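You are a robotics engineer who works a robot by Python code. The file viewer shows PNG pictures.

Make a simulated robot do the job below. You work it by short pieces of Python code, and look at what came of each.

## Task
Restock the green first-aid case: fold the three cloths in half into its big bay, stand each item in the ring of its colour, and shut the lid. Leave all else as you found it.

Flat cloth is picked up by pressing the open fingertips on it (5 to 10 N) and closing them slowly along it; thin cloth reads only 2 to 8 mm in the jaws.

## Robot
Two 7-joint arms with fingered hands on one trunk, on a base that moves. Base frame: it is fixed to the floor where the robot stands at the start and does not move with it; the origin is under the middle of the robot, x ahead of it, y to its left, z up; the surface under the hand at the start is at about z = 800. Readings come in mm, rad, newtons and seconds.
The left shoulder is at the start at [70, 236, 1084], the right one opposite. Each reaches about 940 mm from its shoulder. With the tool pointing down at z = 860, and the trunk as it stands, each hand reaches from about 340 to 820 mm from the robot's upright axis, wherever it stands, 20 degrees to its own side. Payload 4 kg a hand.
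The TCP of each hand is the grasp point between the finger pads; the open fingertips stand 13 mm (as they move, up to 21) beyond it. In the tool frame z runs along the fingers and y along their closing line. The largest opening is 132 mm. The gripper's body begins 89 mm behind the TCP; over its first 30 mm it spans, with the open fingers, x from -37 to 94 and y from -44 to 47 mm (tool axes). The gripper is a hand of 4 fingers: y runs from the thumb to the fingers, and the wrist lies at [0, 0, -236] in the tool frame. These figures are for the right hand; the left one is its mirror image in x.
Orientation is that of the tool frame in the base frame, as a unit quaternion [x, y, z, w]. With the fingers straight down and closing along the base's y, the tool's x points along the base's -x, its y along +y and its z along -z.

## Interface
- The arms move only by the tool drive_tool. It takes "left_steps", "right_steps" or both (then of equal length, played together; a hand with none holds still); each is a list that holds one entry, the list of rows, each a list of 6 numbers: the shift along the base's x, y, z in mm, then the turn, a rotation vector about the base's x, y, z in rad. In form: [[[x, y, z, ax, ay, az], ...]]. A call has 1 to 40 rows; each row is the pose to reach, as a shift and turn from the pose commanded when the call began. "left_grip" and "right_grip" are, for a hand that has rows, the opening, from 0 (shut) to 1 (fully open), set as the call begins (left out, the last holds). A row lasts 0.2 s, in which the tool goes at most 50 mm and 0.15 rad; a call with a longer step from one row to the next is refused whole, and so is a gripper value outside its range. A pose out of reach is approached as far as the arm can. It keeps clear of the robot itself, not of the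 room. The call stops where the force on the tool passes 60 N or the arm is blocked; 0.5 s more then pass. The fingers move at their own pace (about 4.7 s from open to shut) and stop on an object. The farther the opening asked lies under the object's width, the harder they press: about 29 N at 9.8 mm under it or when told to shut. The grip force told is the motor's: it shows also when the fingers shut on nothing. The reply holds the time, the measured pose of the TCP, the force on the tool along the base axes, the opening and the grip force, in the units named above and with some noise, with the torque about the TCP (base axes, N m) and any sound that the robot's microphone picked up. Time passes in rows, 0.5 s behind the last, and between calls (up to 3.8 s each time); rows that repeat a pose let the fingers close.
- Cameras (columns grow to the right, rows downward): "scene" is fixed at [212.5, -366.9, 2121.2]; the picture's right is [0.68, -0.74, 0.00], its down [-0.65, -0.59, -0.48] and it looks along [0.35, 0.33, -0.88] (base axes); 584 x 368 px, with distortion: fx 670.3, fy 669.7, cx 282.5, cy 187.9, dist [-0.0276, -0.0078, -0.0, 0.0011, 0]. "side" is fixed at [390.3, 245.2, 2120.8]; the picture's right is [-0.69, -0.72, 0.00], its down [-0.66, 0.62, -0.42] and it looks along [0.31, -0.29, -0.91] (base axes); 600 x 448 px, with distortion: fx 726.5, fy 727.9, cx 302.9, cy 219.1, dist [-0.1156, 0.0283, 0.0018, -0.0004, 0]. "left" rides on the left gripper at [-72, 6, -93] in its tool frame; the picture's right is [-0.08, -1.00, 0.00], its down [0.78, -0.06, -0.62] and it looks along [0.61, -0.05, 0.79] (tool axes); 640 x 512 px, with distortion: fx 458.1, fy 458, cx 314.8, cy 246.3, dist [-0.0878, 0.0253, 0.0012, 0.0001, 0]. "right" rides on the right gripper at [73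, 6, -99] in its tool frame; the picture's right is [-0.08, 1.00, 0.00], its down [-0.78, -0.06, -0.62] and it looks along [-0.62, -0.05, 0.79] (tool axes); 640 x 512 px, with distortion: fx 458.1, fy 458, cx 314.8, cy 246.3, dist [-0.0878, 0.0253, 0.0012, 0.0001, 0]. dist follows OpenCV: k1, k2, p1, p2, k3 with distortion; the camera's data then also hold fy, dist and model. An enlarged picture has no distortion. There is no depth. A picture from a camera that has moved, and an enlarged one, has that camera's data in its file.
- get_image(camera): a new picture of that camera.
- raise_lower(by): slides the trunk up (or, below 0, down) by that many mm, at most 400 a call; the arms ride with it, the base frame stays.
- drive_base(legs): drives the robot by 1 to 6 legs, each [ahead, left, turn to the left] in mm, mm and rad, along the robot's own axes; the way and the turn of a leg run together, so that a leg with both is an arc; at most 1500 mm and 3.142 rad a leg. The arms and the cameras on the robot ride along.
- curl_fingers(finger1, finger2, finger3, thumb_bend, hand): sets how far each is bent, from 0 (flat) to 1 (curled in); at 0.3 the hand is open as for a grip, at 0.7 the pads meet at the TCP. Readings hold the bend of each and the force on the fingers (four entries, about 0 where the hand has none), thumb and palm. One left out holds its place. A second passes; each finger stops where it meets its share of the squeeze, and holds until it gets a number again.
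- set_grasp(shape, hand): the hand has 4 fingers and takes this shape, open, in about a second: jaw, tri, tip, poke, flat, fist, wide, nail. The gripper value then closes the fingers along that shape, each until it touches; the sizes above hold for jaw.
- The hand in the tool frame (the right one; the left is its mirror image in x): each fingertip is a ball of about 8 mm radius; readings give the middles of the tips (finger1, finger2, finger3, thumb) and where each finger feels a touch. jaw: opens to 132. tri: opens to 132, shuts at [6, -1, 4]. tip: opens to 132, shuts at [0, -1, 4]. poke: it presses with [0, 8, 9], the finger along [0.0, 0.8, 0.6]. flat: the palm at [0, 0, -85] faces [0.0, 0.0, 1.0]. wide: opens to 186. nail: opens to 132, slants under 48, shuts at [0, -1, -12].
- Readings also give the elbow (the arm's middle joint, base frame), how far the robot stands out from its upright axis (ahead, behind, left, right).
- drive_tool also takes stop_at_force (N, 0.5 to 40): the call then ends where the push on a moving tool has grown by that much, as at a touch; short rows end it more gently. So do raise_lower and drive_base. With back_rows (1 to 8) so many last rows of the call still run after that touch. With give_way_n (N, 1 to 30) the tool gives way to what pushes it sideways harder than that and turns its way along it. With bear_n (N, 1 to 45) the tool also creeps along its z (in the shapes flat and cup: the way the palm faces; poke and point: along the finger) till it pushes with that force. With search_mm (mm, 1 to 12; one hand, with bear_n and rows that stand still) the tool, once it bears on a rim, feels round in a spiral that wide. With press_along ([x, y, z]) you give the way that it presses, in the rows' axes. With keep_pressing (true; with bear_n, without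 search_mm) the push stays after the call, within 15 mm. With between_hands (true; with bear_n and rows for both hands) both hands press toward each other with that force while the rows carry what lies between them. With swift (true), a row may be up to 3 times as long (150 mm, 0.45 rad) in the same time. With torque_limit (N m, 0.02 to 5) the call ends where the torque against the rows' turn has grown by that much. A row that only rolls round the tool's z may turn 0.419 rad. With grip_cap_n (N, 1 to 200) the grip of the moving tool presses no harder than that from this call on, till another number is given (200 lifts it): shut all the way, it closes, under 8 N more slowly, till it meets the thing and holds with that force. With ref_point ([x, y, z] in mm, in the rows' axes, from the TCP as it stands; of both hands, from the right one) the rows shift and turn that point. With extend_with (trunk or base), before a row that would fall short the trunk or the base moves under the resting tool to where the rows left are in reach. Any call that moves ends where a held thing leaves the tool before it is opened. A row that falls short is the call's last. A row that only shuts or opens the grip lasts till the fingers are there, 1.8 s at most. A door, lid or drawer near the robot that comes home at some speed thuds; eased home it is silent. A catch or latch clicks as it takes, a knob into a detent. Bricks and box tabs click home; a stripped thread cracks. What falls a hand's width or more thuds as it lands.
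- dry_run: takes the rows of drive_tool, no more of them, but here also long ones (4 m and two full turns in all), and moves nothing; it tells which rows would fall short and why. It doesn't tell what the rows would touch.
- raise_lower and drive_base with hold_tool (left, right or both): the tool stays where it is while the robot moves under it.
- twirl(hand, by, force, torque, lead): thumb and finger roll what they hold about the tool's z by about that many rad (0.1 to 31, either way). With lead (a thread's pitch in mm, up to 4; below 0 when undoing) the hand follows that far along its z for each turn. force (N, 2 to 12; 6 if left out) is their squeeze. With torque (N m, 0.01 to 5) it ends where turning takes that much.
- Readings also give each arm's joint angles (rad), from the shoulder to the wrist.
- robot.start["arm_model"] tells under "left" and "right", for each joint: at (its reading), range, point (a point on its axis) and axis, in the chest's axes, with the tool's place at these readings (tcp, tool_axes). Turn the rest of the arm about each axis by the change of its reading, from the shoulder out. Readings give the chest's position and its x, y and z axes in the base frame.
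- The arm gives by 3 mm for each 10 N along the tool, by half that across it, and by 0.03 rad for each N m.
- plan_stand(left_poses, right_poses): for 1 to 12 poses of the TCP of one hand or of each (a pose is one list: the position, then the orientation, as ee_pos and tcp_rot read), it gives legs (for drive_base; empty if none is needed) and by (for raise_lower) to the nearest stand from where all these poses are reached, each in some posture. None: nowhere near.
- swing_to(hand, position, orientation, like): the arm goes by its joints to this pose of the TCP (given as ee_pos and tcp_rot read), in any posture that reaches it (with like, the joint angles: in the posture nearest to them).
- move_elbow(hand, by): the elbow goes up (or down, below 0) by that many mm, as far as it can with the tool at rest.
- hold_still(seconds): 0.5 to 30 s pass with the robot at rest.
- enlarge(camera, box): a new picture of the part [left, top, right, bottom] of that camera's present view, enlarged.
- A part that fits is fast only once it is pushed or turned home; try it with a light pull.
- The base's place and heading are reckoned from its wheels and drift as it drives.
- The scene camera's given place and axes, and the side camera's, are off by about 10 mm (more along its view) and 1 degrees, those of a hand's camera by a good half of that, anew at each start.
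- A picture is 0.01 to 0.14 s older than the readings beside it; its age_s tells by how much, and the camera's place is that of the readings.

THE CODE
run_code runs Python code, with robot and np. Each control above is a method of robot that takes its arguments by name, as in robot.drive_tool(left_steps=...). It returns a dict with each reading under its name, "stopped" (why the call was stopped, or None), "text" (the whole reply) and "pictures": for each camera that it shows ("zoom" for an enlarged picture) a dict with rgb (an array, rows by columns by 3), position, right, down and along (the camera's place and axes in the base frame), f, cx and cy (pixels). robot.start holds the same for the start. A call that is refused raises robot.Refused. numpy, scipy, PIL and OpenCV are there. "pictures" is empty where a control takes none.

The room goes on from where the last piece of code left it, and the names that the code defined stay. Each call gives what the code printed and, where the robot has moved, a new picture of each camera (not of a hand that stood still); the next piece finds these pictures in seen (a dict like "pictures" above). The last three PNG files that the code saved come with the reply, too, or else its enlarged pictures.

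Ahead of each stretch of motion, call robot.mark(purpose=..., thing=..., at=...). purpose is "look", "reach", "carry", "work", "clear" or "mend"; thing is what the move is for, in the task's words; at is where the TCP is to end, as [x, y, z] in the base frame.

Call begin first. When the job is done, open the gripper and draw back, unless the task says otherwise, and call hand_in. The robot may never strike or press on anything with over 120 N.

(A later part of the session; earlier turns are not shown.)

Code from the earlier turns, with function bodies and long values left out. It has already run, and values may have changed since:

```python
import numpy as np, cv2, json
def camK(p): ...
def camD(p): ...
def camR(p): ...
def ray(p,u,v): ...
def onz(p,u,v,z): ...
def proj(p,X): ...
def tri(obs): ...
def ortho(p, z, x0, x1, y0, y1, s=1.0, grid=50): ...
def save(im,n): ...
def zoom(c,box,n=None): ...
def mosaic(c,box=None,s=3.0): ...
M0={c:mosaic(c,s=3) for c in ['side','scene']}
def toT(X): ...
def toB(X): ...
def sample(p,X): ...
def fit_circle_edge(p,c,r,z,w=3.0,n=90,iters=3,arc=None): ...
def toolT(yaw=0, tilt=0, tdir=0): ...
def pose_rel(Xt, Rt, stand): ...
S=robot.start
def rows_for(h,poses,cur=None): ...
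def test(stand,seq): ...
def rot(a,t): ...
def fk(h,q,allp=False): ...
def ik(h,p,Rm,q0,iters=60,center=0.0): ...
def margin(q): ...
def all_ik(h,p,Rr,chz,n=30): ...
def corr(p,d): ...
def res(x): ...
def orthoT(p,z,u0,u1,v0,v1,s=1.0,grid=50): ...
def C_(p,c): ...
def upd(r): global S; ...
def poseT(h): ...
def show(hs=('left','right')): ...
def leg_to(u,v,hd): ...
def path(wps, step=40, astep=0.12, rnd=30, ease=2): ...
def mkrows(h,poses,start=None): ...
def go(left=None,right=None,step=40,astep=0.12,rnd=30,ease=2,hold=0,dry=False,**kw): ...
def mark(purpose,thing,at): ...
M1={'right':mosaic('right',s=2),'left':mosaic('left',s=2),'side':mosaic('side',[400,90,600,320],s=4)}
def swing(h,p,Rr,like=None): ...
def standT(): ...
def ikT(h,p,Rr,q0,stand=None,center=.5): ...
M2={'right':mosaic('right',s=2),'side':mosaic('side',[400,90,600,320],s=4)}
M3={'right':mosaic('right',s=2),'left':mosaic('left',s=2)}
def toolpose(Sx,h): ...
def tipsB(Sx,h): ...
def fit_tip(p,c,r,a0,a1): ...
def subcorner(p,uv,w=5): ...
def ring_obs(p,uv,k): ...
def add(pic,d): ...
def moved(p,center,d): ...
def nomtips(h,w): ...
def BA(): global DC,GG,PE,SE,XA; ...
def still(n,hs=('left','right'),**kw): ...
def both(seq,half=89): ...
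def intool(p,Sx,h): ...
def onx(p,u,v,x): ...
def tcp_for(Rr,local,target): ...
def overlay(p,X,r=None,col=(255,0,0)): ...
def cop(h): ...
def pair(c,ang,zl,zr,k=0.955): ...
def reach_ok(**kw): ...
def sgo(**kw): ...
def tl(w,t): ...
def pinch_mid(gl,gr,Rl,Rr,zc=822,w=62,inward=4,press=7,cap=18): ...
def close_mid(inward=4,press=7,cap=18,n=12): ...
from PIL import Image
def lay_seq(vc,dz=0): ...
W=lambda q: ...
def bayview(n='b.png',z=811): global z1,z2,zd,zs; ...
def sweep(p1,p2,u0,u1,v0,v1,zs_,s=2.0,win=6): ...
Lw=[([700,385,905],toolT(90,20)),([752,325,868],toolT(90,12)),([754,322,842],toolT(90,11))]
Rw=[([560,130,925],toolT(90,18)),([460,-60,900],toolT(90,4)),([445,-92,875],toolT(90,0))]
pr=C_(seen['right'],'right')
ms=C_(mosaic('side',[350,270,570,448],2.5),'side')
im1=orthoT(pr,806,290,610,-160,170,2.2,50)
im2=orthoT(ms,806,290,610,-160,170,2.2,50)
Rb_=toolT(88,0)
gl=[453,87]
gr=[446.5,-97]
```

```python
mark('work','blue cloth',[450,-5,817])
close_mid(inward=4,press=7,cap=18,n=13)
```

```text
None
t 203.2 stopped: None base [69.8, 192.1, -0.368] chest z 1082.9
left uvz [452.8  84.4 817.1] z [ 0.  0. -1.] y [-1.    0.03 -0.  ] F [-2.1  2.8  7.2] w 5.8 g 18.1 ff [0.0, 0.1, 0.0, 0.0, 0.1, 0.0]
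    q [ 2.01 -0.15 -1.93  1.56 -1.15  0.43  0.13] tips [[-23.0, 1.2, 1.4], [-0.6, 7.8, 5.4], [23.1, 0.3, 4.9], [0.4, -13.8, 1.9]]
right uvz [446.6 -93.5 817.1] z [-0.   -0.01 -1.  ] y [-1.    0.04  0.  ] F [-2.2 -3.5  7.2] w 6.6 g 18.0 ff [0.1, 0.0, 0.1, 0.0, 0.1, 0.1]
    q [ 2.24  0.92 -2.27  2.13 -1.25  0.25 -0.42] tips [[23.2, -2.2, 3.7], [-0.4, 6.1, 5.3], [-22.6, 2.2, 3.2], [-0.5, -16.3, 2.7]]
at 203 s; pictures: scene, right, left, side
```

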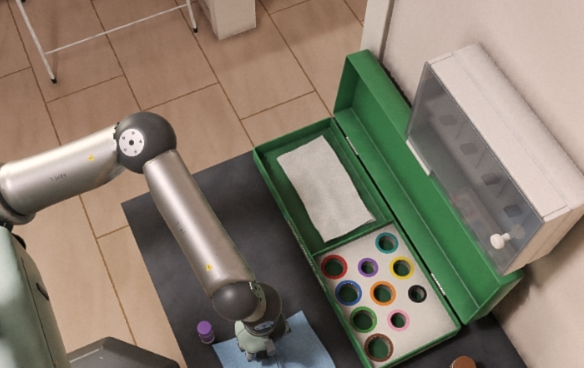

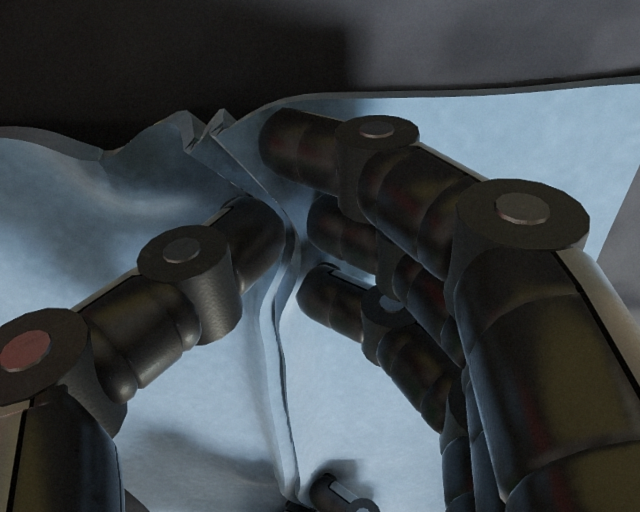

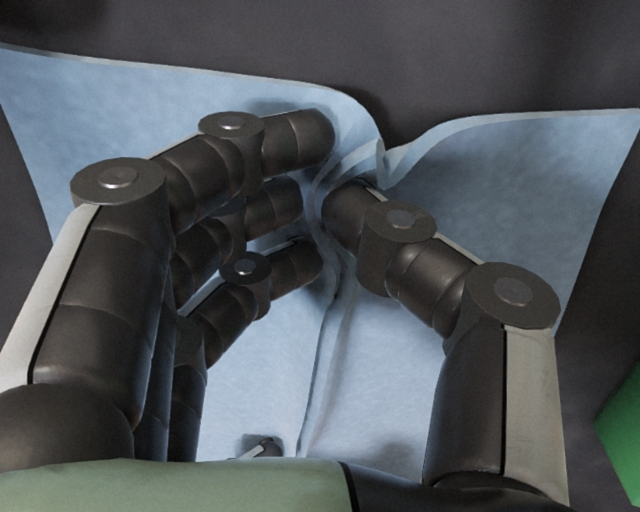

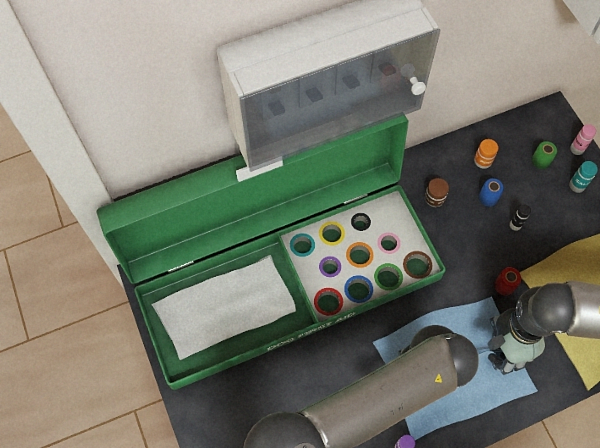

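```python
a,Ra=poseT('left'); b,Rb=poseT('right'); c=(a+b)/2; d=(a-b)*[1,1,0]; d/=np.linalg.norm(d); c=c+[4,-4,0]
L=[(np.r_[(c+d*88)[:2],855],Ra),([475,-5+88,940],toolT(90,4)),([490,10+88,980],toolT(90,8))]
Rr_=[(np.r_[(c-d*88)[:2],855],Rb),([475,-5-88,940],toolT(90,4)),([490,10-88,980],toolT(90,8))]
mark('carry','blue cloth',[490,10,980])
sgo(left=L,right=Rr_,step=20,rnd=20,grip_cap_n=13); show()
```

```text
t 205.9 stopped: None base [69.8, 192.1, -0.368] chest z 1083.5
left uvz [491.3  97.  977.1] z [ 0.13 -0.01 -0.99] y [-0.99  0.01 -0.13] F [-0.9 -0.5 -0.2] w 3.4 g 12.9 ff [0.1, 0.0, 0.1, 0.0, 0.1, 0.0]
    q [ 2.33 -0.1  -1.89  1.5  -1.22  0.65  0.04] tips [[-22.9, 0.9, 4.1], [-0.2, 8.1, 5.9], [23.2, -2.1, 4.2], [0.0, -13.5, 2.7]]
right uvz [490.4 -77.5 977.5] z [ 0.14  0.01 -0.99] y [-0.99 -0.   -0.14] F [ 0.   0.4 -0.3] w 5.1 g 12.6 ff [0.0, 0.1, 0.0, 0.0, 0.0, 0.1]
    q [ 2.55  0.82 -2.2   2.01 -1.37  0.5  -0.52] tips [[23.8, -3.1, 3.0], [-0.5, 5.6, 5.8], [-22.5, 1.3, 4.1], [-0.5, -16.3, 2.7]]
at 206 s; pictures: scene, right, left, side
```

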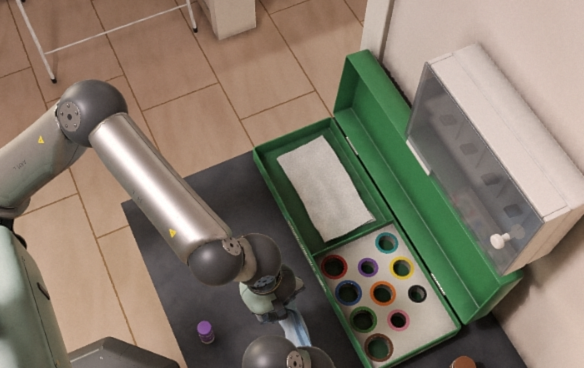

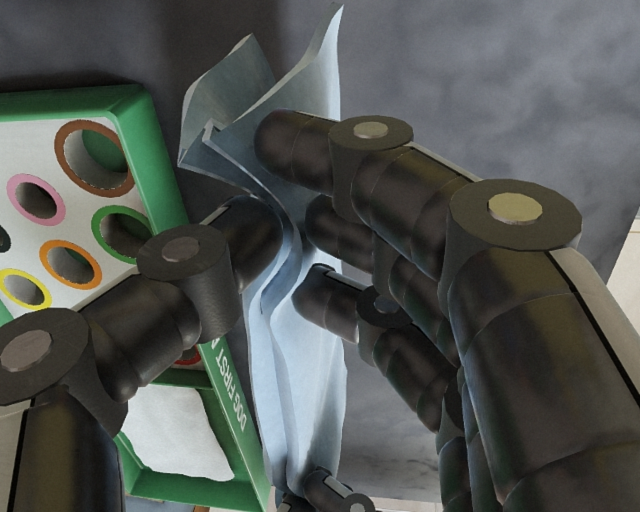

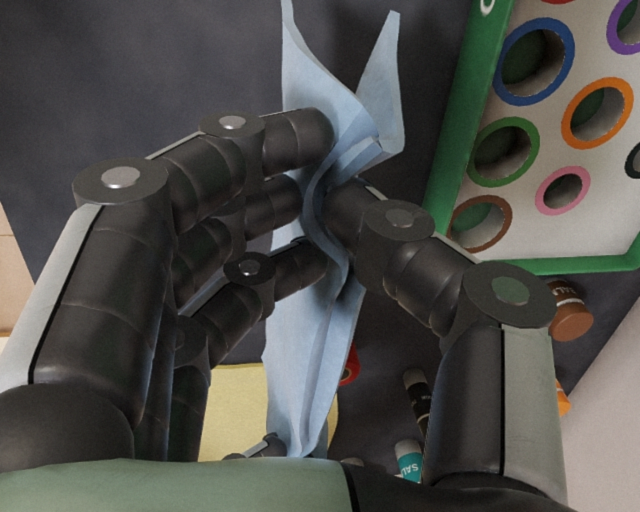

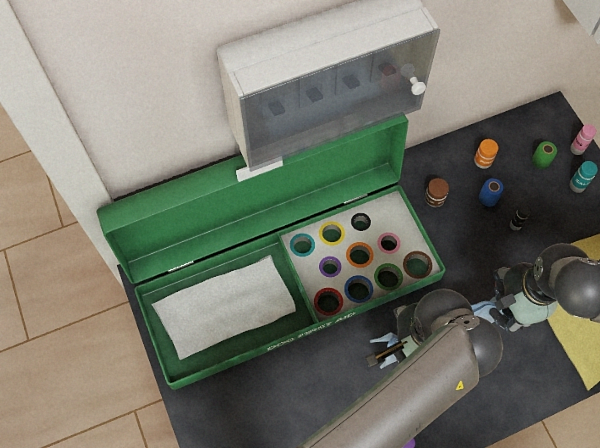

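```python
seq=[(540,150,982,14),(660,310,982,28),(730,344,980,34),(778,344,962,37)]
print(reach_ok(**both(seq+[(779,344,932,37),(757,344,906,36),(726,344,879,34),(709,344,858,32),(700,344,840,30)],88),step=26))
mark('carry','blue cloth',[778,344,962])
sgo(**both(seq,88),step=26,rnd=40,ease=3); show()
z1=zoom('scene',[300,100,420,240],'a.png')
```

```text
True
t 212.2 stopped: None base [69.8, 192.1, -0.368] chest z 1084.2
left uvz [778.2 433.8 962.1] z [ 0.61  0.01 -0.8 ] y [-0.8  -0.   -0.61] F [-1.  -1.6 -0.1] w 2.9 g 12.4 ff [0.1, 0.0, 0.0, 0.0, 0.1, 0.0]
    q [ 2.15  0.51 -2.17  1.38 -0.94  0.04 -0.66] tips [[-22.9, 0.9, 4.1], [-0.4, 6.7, 4.5], [23.2, -2.1, 4.2], [0.0, -15.3, 2.9]]
right uvz [778.5 258.6 962.2] z [ 0.6  0.  -0.8] y [-0.8  -0.01 -0.6 ] F [0.  1.6 0. ] w 5.0 g 13.1 ff [0.0, 0.0, 0.0, 0.2, 0.0, 0.0]
    q [ 2.04 -0.21 -2.12  0.84 -1.06  0.19 -0.43] tips [[22.7, -3.8, 3.8], [0.3, 5.2, 4.4], [-23.7, -0.4, 3.4], [-0.5, -16.3, 2.7]]
at 212 s; pictures: scene, right, left, side, a.png
```

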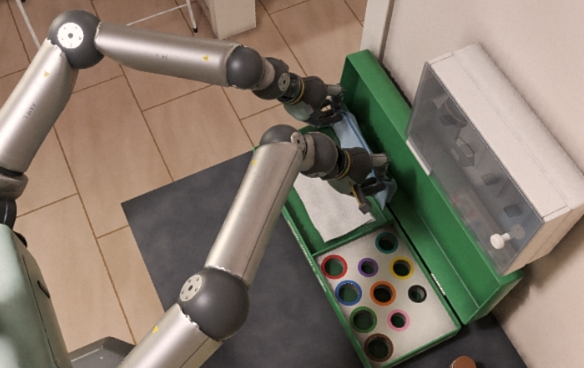

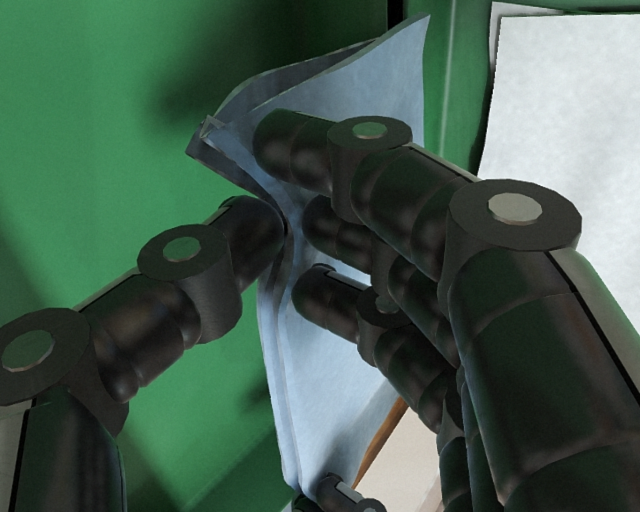

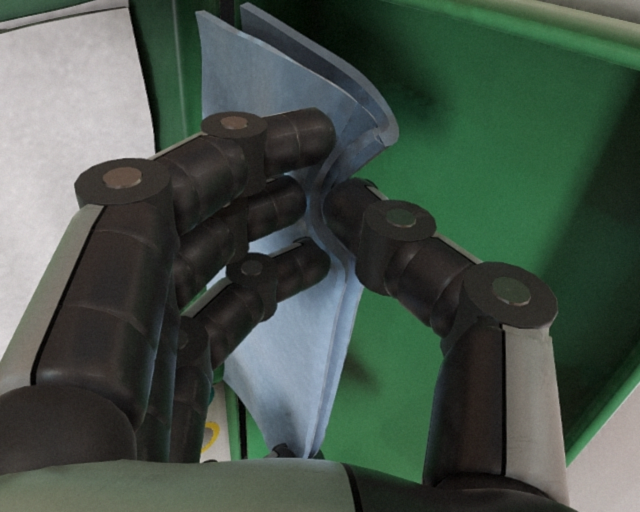

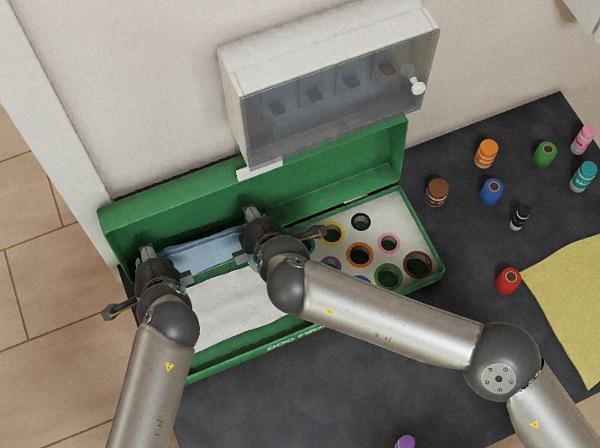

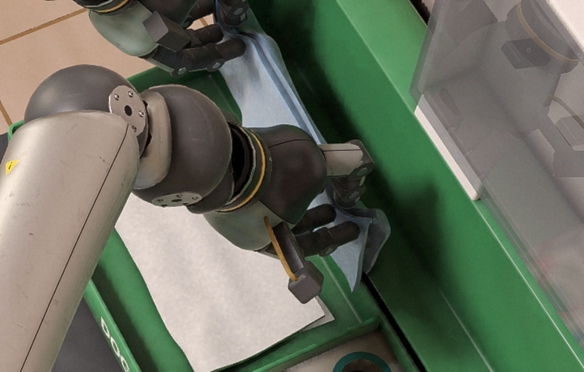

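```python
zs=C_(z1,'scene'); pr=C_(seen['right'],'right'); pl=C_(seen['left'],'left')
X,e=tri([(zs,353,291),(pr,430,15)]); print(toT(X).round(),e)
X,e=tri([(zs,366,272),(pr,378,40)]); print(toT(X).round(),e)
for z in [850,860,870]: print(z,toT(onz(pl,197,12,z)).round(),toT(onz(pl,243,3,z)).round(),toT(onz(pr,430,15,z)).round())
```

```text
[810. 234. 833.] [0.798360385303546, 0.7983603853036484]
[823. 240. 851.] [1.8908769796434366, 1.8908769796435274]
850 [799. 467. 850.] [822. 470. 850.] [801. 230. 850.]
860 [795. 469. 860.] [817. 472. 860.] [796. 228. 860.]
870 [790. 471. 870.] [811. 474. 870.] [792. 226. 870.]
at 212 s; pictures: none, as the robot has not moved
```

```python
mark('carry','blue cloth',[699,343,841])
sgo(**both([(769,343,950,37),(765,343,934,37),(750,343,912,36),(724,343,882,34),(708,343,859,33),(698,343,841,32)],87),step=11,rnd=10); show(); bayview(z=820)
```

```text
t 216.7 stopped: None base [69.9, 192.1, -0.368] chest z 1083.9
left uvz [697.5 428.3 840.9] z [ 0.53 -0.   -0.85] y [-0.85 -0.   -0.53] F [-0.9 -0.5  0.1] w 2.5 g 13.1 ff [0.1, 0.0, 0.0, 0.0, 0.0, 0.0]
    q [ 2.    0.65 -2.13  1.69 -0.95 -0.18 -0.56] tips [[-22.9, 0.9, 4.1], [-0.4, 6.7, 4.5], [23.2, -2.1, 4.2], [0.3, -14.2, 2.4]]
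right uvz [697.4 254.1 840.3] z [ 0.54  0.   -0.84] y [-0.84  0.   -0.54] F [0.6 1.  1.2] w 5.0 g 12.5 ff [0.0, 0.0, 0.0, 0.0, 0.0, 0.0]
    q [ 1.93 -0.07 -2.06  1.28 -1.06 -0.07 -0.18] tips [[22.7, -3.8, 3.8], [0.3, 5.2, 4.4], [-23.7, -0.4, 3.4], [-0.5, -16.3, 2.7]]
at 217 s; pictures: scene, right, left, side, b.png
```

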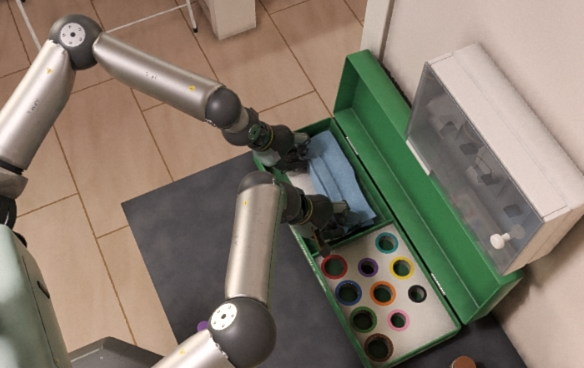

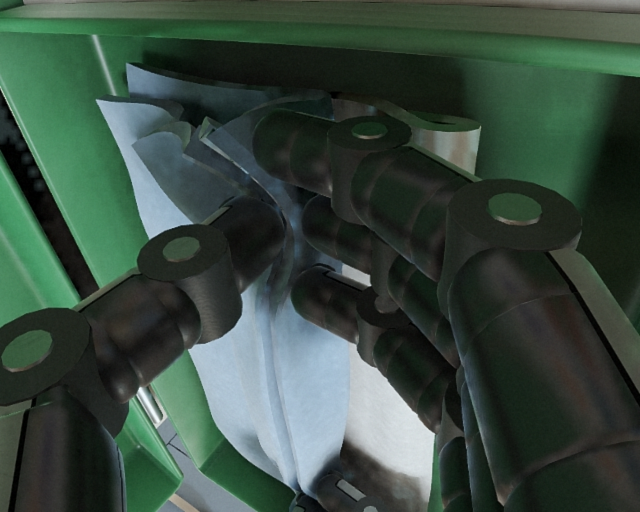

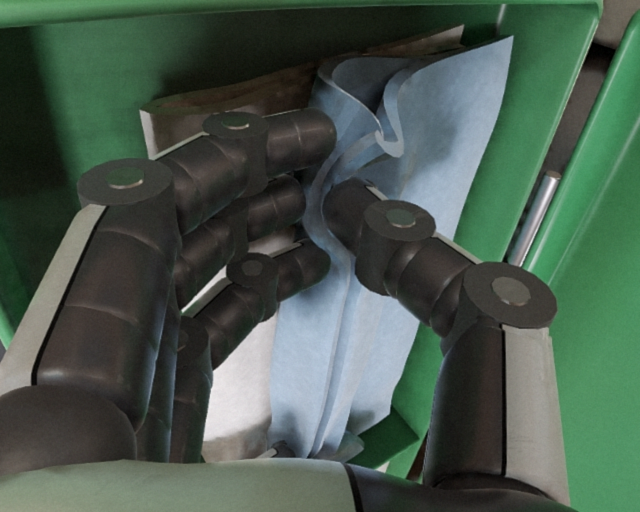

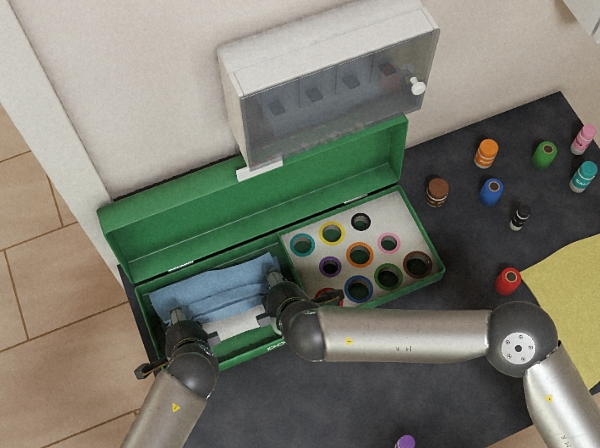

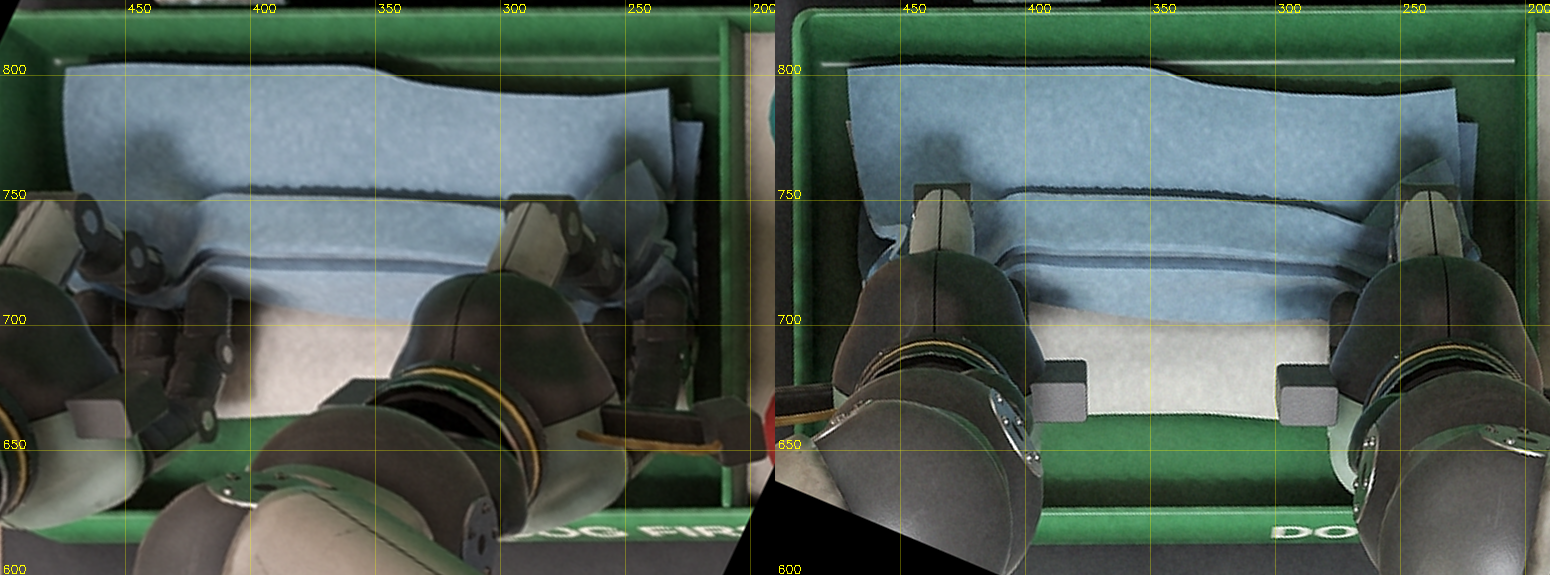

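```python
sgo(**both([(682,343,844,31)],87),step=7,rnd=5); show(); bayview('a.png',z=820)
```

```text
t 217.7 stopped: None base [69.9, 192.1, -0.368] chest z 1083.4
left uvz [682.7 430.1 843.6] z [ 0.51  0.   -0.86] y [-0.86  0.   -0.51] F [-0.4 -0.9 -0.3] w 2.5 g 13.0 ff [0.1, 0.0, 0.1, 0.0, 0.0, 0.1]
    q [ 2.02  0.67 -2.12  1.73 -0.98 -0.16 -0.54] tips [[-22.9, 0.9, 4.1], [-0.5, 7.1, 5.9], [23.2, -2.1, 4.2], [0.3, -14.2, 2.4]]
right uvz [681.9 255.5 843.8] z [ 0.51  0.   -0.86] y [-0.86  0.   -0.51] F [0.5 1.  0.2] w 5.0 g 12.4 ff [0.1, 0.1, 0.0, 0.1, 0.0, 0.1]
    q [ 1.96 -0.06 -2.06  1.33 -1.07 -0.04 -0.15] tips [[22.7, -3.8, 3.8], [0.3, 5.2, 4.4], [-23.7, -0.4, 3.4], [-0.5, -16.3, 2.7]]
at 218 s; pictures: scene, right, left, side, a.png
```

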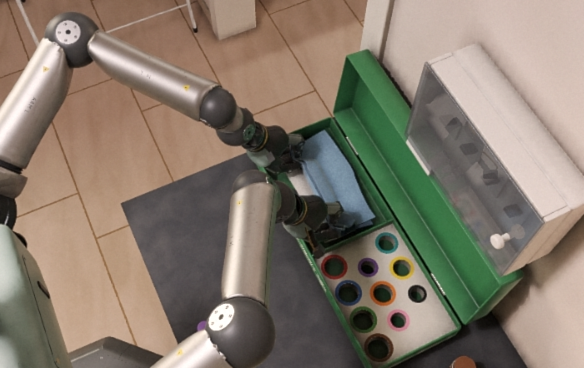

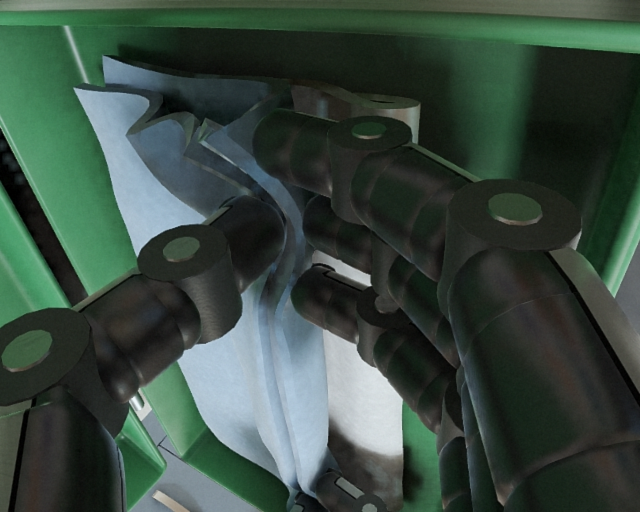

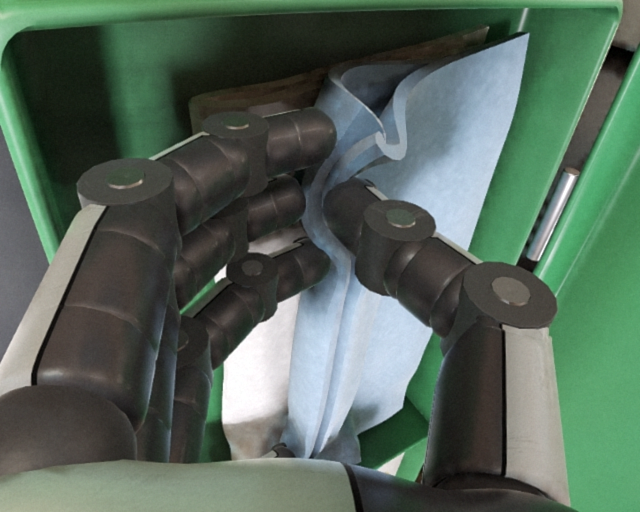

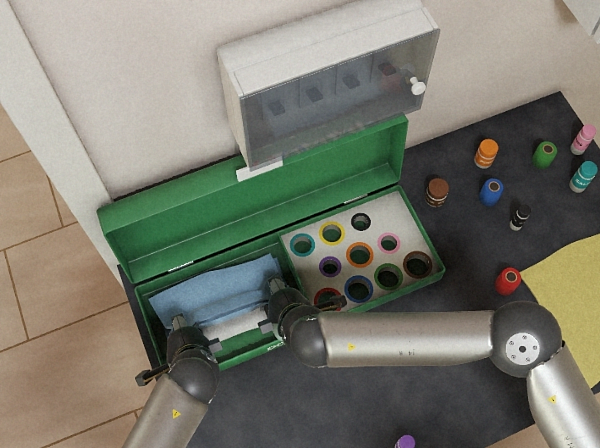

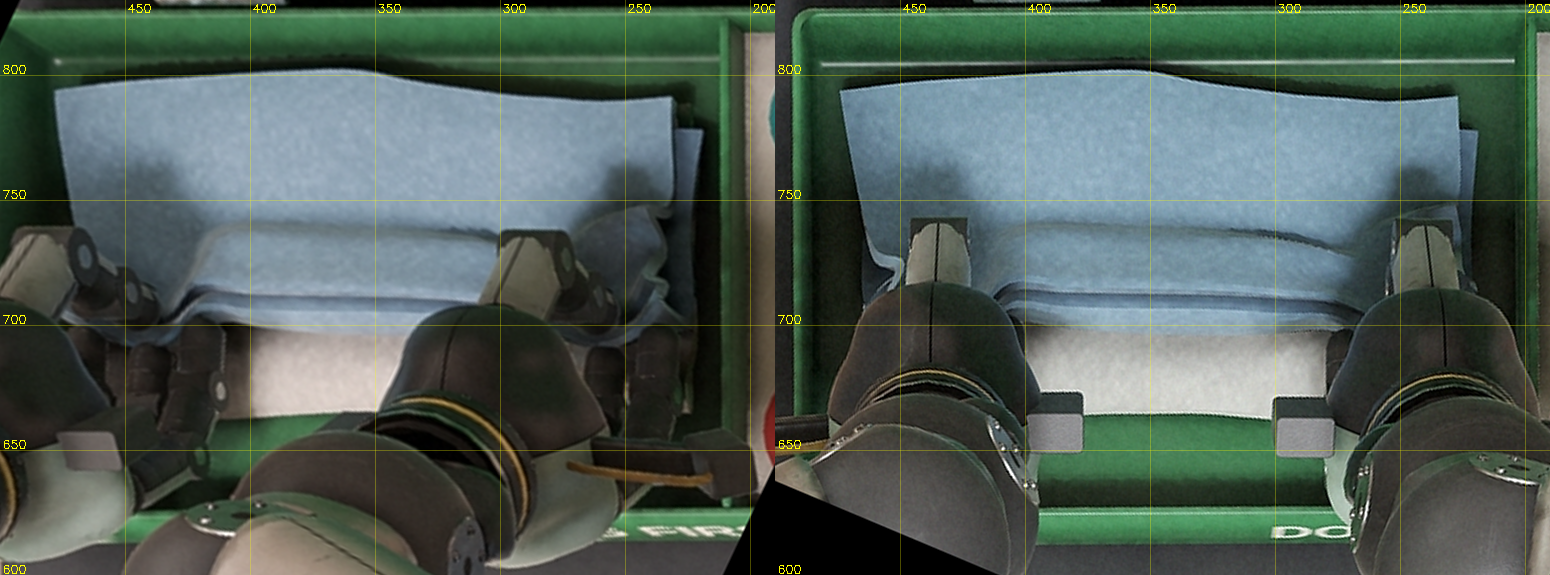

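```python
rel=[(682,845,28),(681,847,24),(679,848,20),(676,849,16),(671,850,12),(666,850,9),(660,852,7),(654,857,7),(648,868,8),(642,884,10),(637,900,12),(634,910,13)]
def release(rel,vl,vr,g=0.15):
    r=upd(robot.drive_tool(left_steps=mkrows('left',[(np.array([u,vl,z]),toolT(90,t)) for u,z,t in rel]),right_steps=mkrows('right',[(np.array([u,vr,z]),toolT(90,t)) for u,z,t in rel]),left_grip=g,right_grip=g)); print(r['stopped'],[l for l in r['text'].split('\n') if 'short' in l or 'sound' in l]); show()
mark('clear','blue cloth',[634,343,910])
release(rel,430,256); bayview(z=822)
```

```text
None []
t 220.6 stopped: None base [69.8, 192.1, -0.368] chest z 1083.4
left uvz [634.  430.2 909.9] z [ 0.22 -0.   -0.97] y [-0.97  0.   -0.22] F [-0.4  0.1 -0.2] w 20.6 g 0.1 ff [0.0, 0.0, 0.0, 0.1, 0.0, 0.0]
    q [ 2.15  0.58 -2.08  1.57 -1.26  0.29 -0.61] tips [[-23.4, 18.0, 4.9], [-0.3, 17.7, 4.9], [23.2, 17.8, 4.8], [-0.6, -20.6, 3.0]]
right uvz [633.8 256.4 910.2] z [ 0.23 -0.01 -0.97] y [-0.97  0.   -0.23] F [ 0.4  0.1 -0.1] w 20.7 g 0.1 ff [0.1, 0.0, 0.1, 0.1, 0.0, 0.0]
    q [ 2.09 -0.12 -2.02  1.15 -1.24  0.45 -0.29] tips [[23.3, 18.6, 4.9], [-0.5, 17.9, 5.1], [-23.3, 17.9, 5.2], [0.2, -20.0, 3.0]]
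at 221 s; pictures: scene, right, left, side, b.png
```

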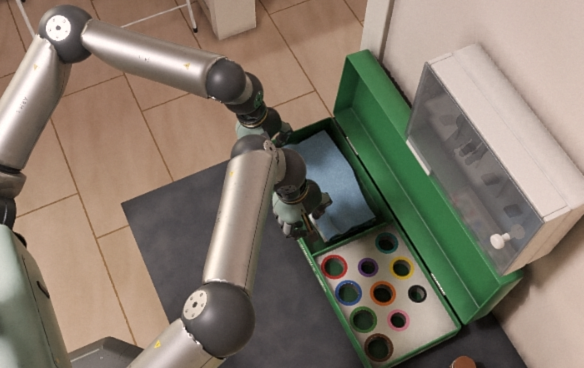

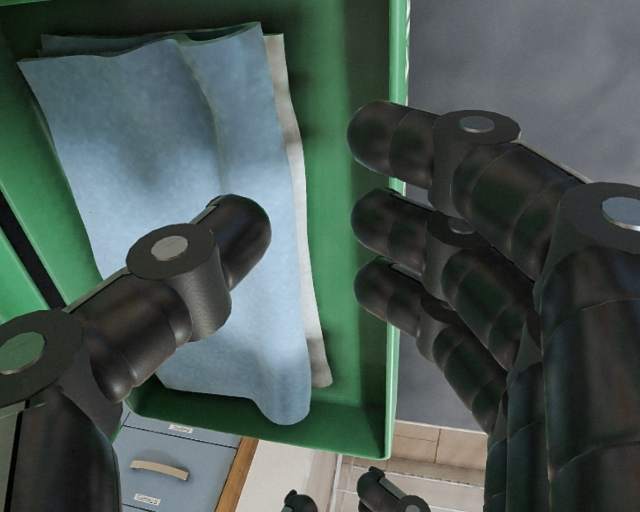

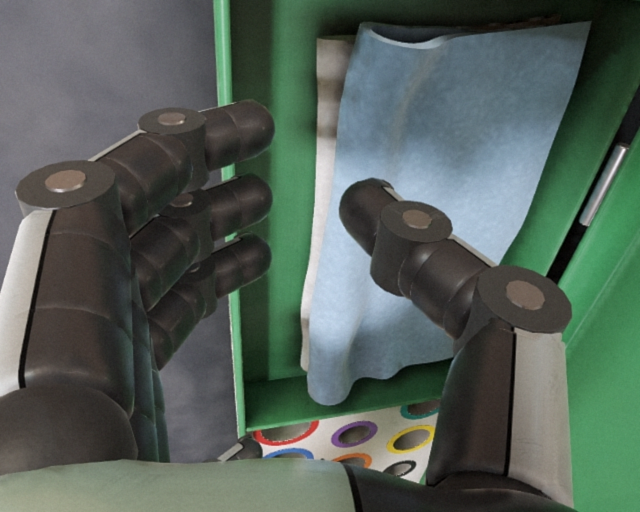

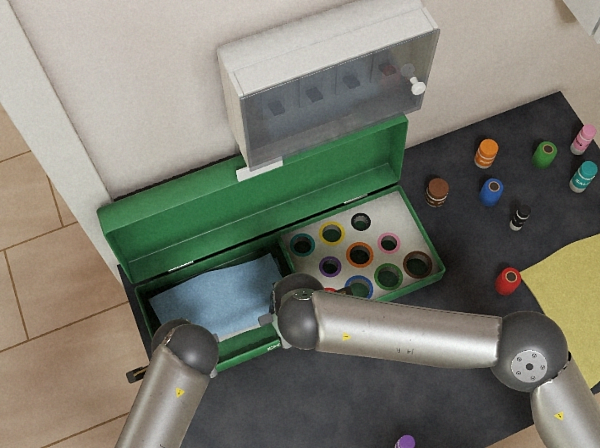

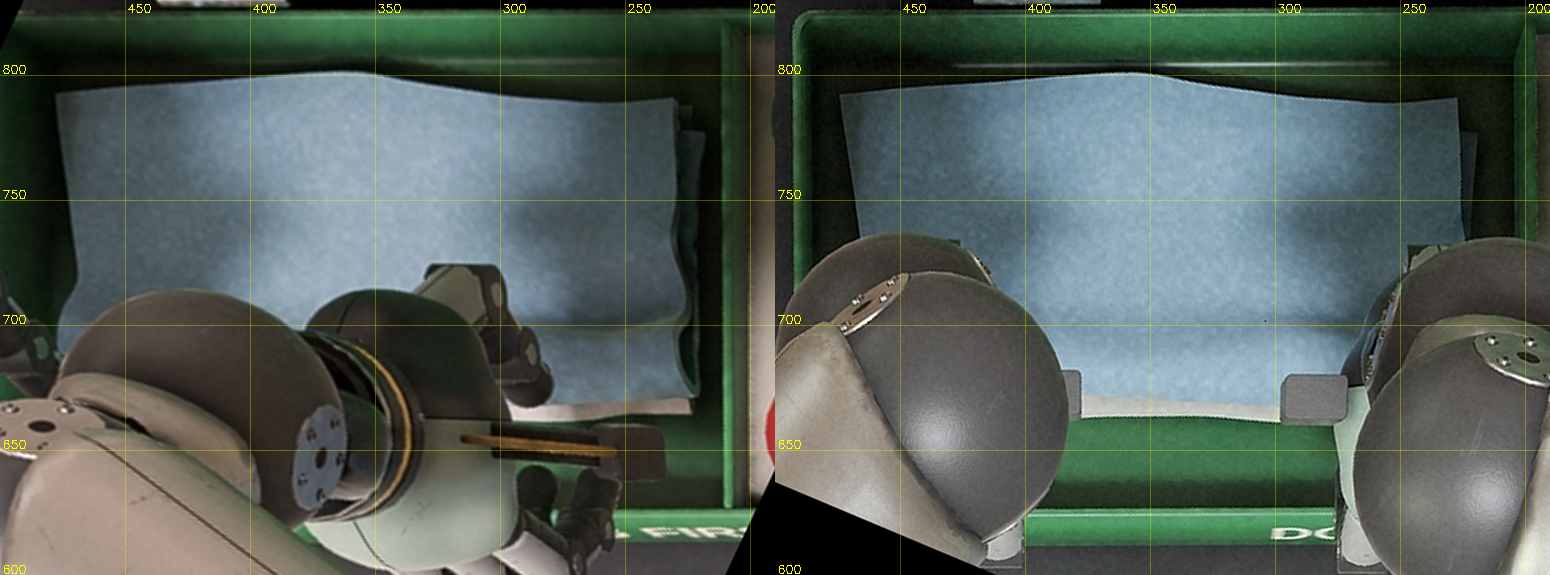

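```python
print([k for k in M0],[k for k in M1],[k for k in M2],[k for k in M3])
ims=[Image.fromarray(M0['right']['rgb']).resize((960,768)),Image.fromarray(M1['right']['rgb']).resize((960,768))]
save(np.hstack([np.array(i) for i in ims]),'a.png')
save(orthoT(C_(M1['right'],'right'),806,290,880,-540,-80,2,50),'b.png')
print(S['stands out'], standT())
```

```text
['side', 'scene', 'left', 'right'] ['right', 'left', 'side'] ['right', 'side'] ['right', 'left']
[690.0, 290.0, 490.0, 300.0] (np.float64(-4.67168397010505), np.float64(204.33459170899934), np.float64(0.19360985771432782))
at 221 s; pictures: a.png, b.png
```

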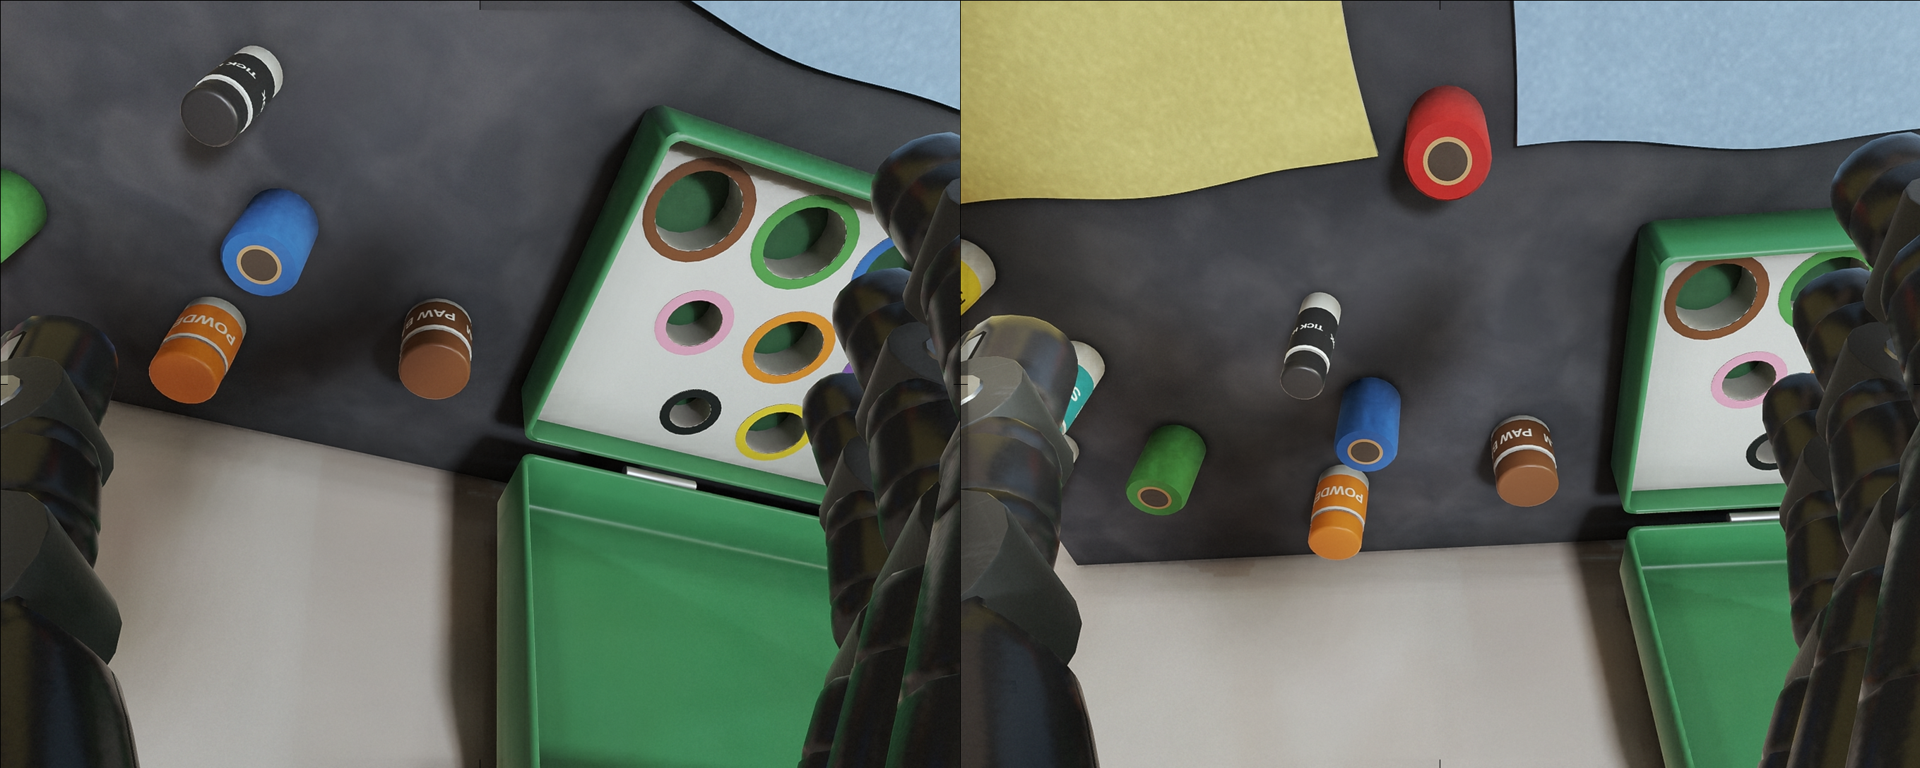

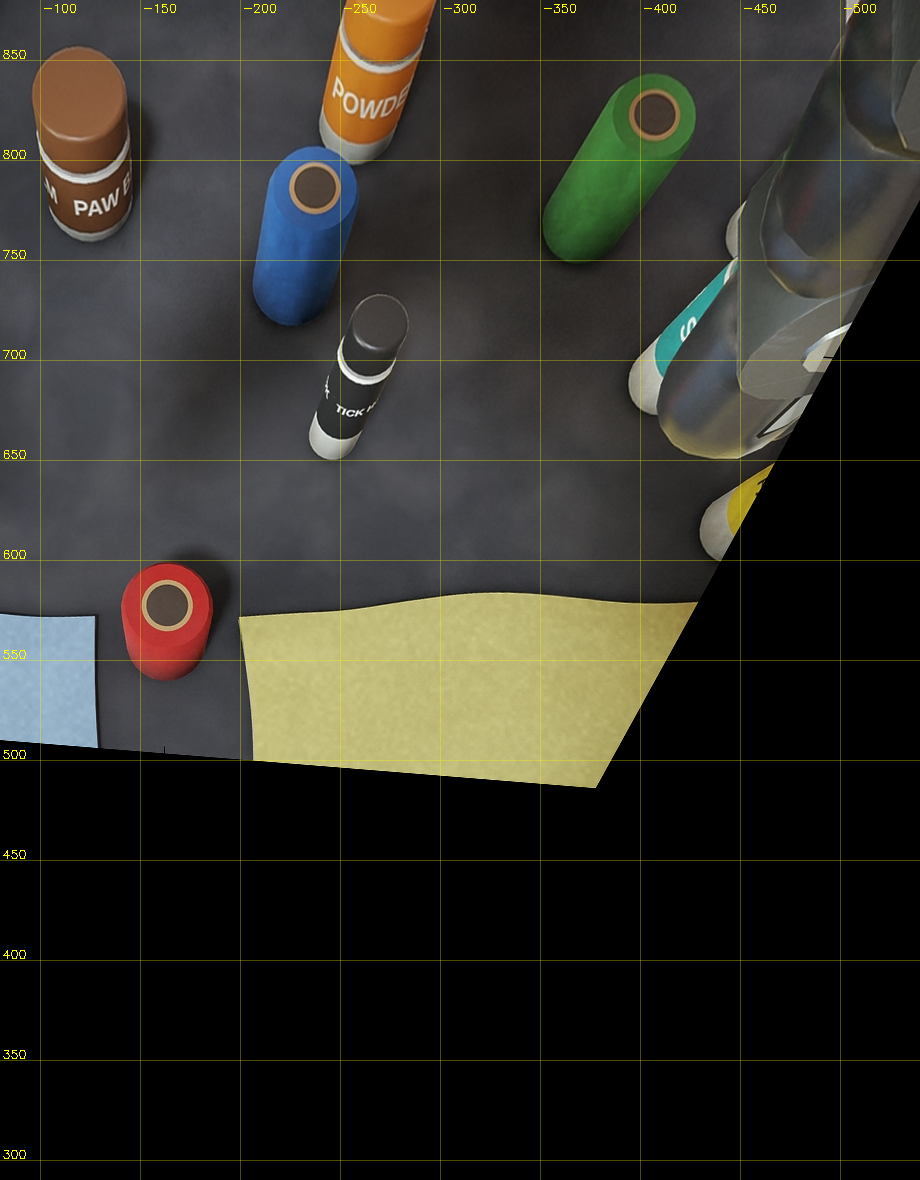

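```python
mark('reach','yellow cloth',[447,-330,875])
r=upd(robot.drive_base(legs=[leg_to(-5,-100,0)])); print(r['stopped'],standT()); show()
Ry=toolT(90,0)
sgo(left=[([520,-40,915],toolT(90,6)),([450,-215,905],Ry),([447,-240,880],Ry)],right=[([500,-215,915],toolT(90,6)),([450,-395,905],Ry),([449,-422,880],Ry)],step=34,rnd=30,ease=3,left_grip=58/132,right_grip=58/132); show()
pr=C_(robot.get_image(camera='right')['pictures']['right'],'right'); pl=C_(robot.get_image(camera='left')['pictures']['left'],'left')
save(np.hstack([orthoT(pl,806,290,640,-500,-140,2.2,50),orthoT(pr,806,290,640,-500,-140,2.2,50)]),'a.png')
```

```text
None (np.float64(-2.4278250982851404), np.float64(-107.29564606866457), np.float64(-0.6658268349819078))
t 222.8 stopped: None base [-41.2, -99.1, -0.383] chest z 1083.3
left uvz [633.8 114.9 909.9] z [ 0.22 -0.01 -0.98] y [-0.98  0.02 -0.22] F [-0.8  0.1  0.3] w 20.6 g 0.0 ff [0.1, 0.0, 0.0, 0.1, 0.0, 0.1]
    q [ 2.15  0.58 -2.08  1.57 -1.26  0.29 -0.61] tips [[-23.4, 18.0, 4.9], [-0.3, 17.7, 4.9], [23.2, 17.8, 4.8], [-0.6, -20.6, 3.0]]
right uvz [631.4 -58.6 910.2] z [ 0.23 -0.01 -0.97] y [-0.97  0.01 -0.23] F [ 0.3  0.1 -0.2] w 20.7 g 0.0 ff [0.0, 0.1, 0.0, 0.0, 0.0, 0.0]
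    q [ 2.09 -0.12 -2.03  1.15 -1.24  0.45 -0.29] tips [[23.3, 18.6, 4.9], [-0.5, 17.9, 5.1], [-23.3, 17.9, 5.2], [0.2, -20.0, 3.0]]
t 227.1 stopped: None base [-46.9, -99.7, -0.389] chest z 1082.9
left uvz [ 446.  -241.5  880.6] z [ 0.  0. -1.] y [-1. -0. -0.] F [-0.9 -0.   0.2] w 57.3 g 0.1 ff [0.1, 0.1, 0.1, 0.0, 0.0, 0.0]
    q [ 2.15 -0.17 -1.89  1.53 -1.17  0.58  0.17] tips [[-23.0, 37.5, 4.8], [-0.5, 37.0, 5.1], [22.3, 36.0, 4.7], [0.0, -38.4, 4.1]]
right uvz [ 448.5 -423.5  880.5] z [ 0.  0. -1.] y [-1. -0. -0.] F [0.2 0.2 0.1] w 57.4 g 0.1 ff [0.0, 0.0, 0.0, 0.0, 0.0, 0.0]
    q [ 2.4   0.92 -2.29  2.08 -1.33  0.4  -0.56] tips [[23.3, 37.0, 4.7], [0.4, 37.2, 5.1], [-23.4, 36.9, 5.8], [-0.5, -39.6, 3.0]]
at 227 s; pictures: scene, right, left, side, a.png
```

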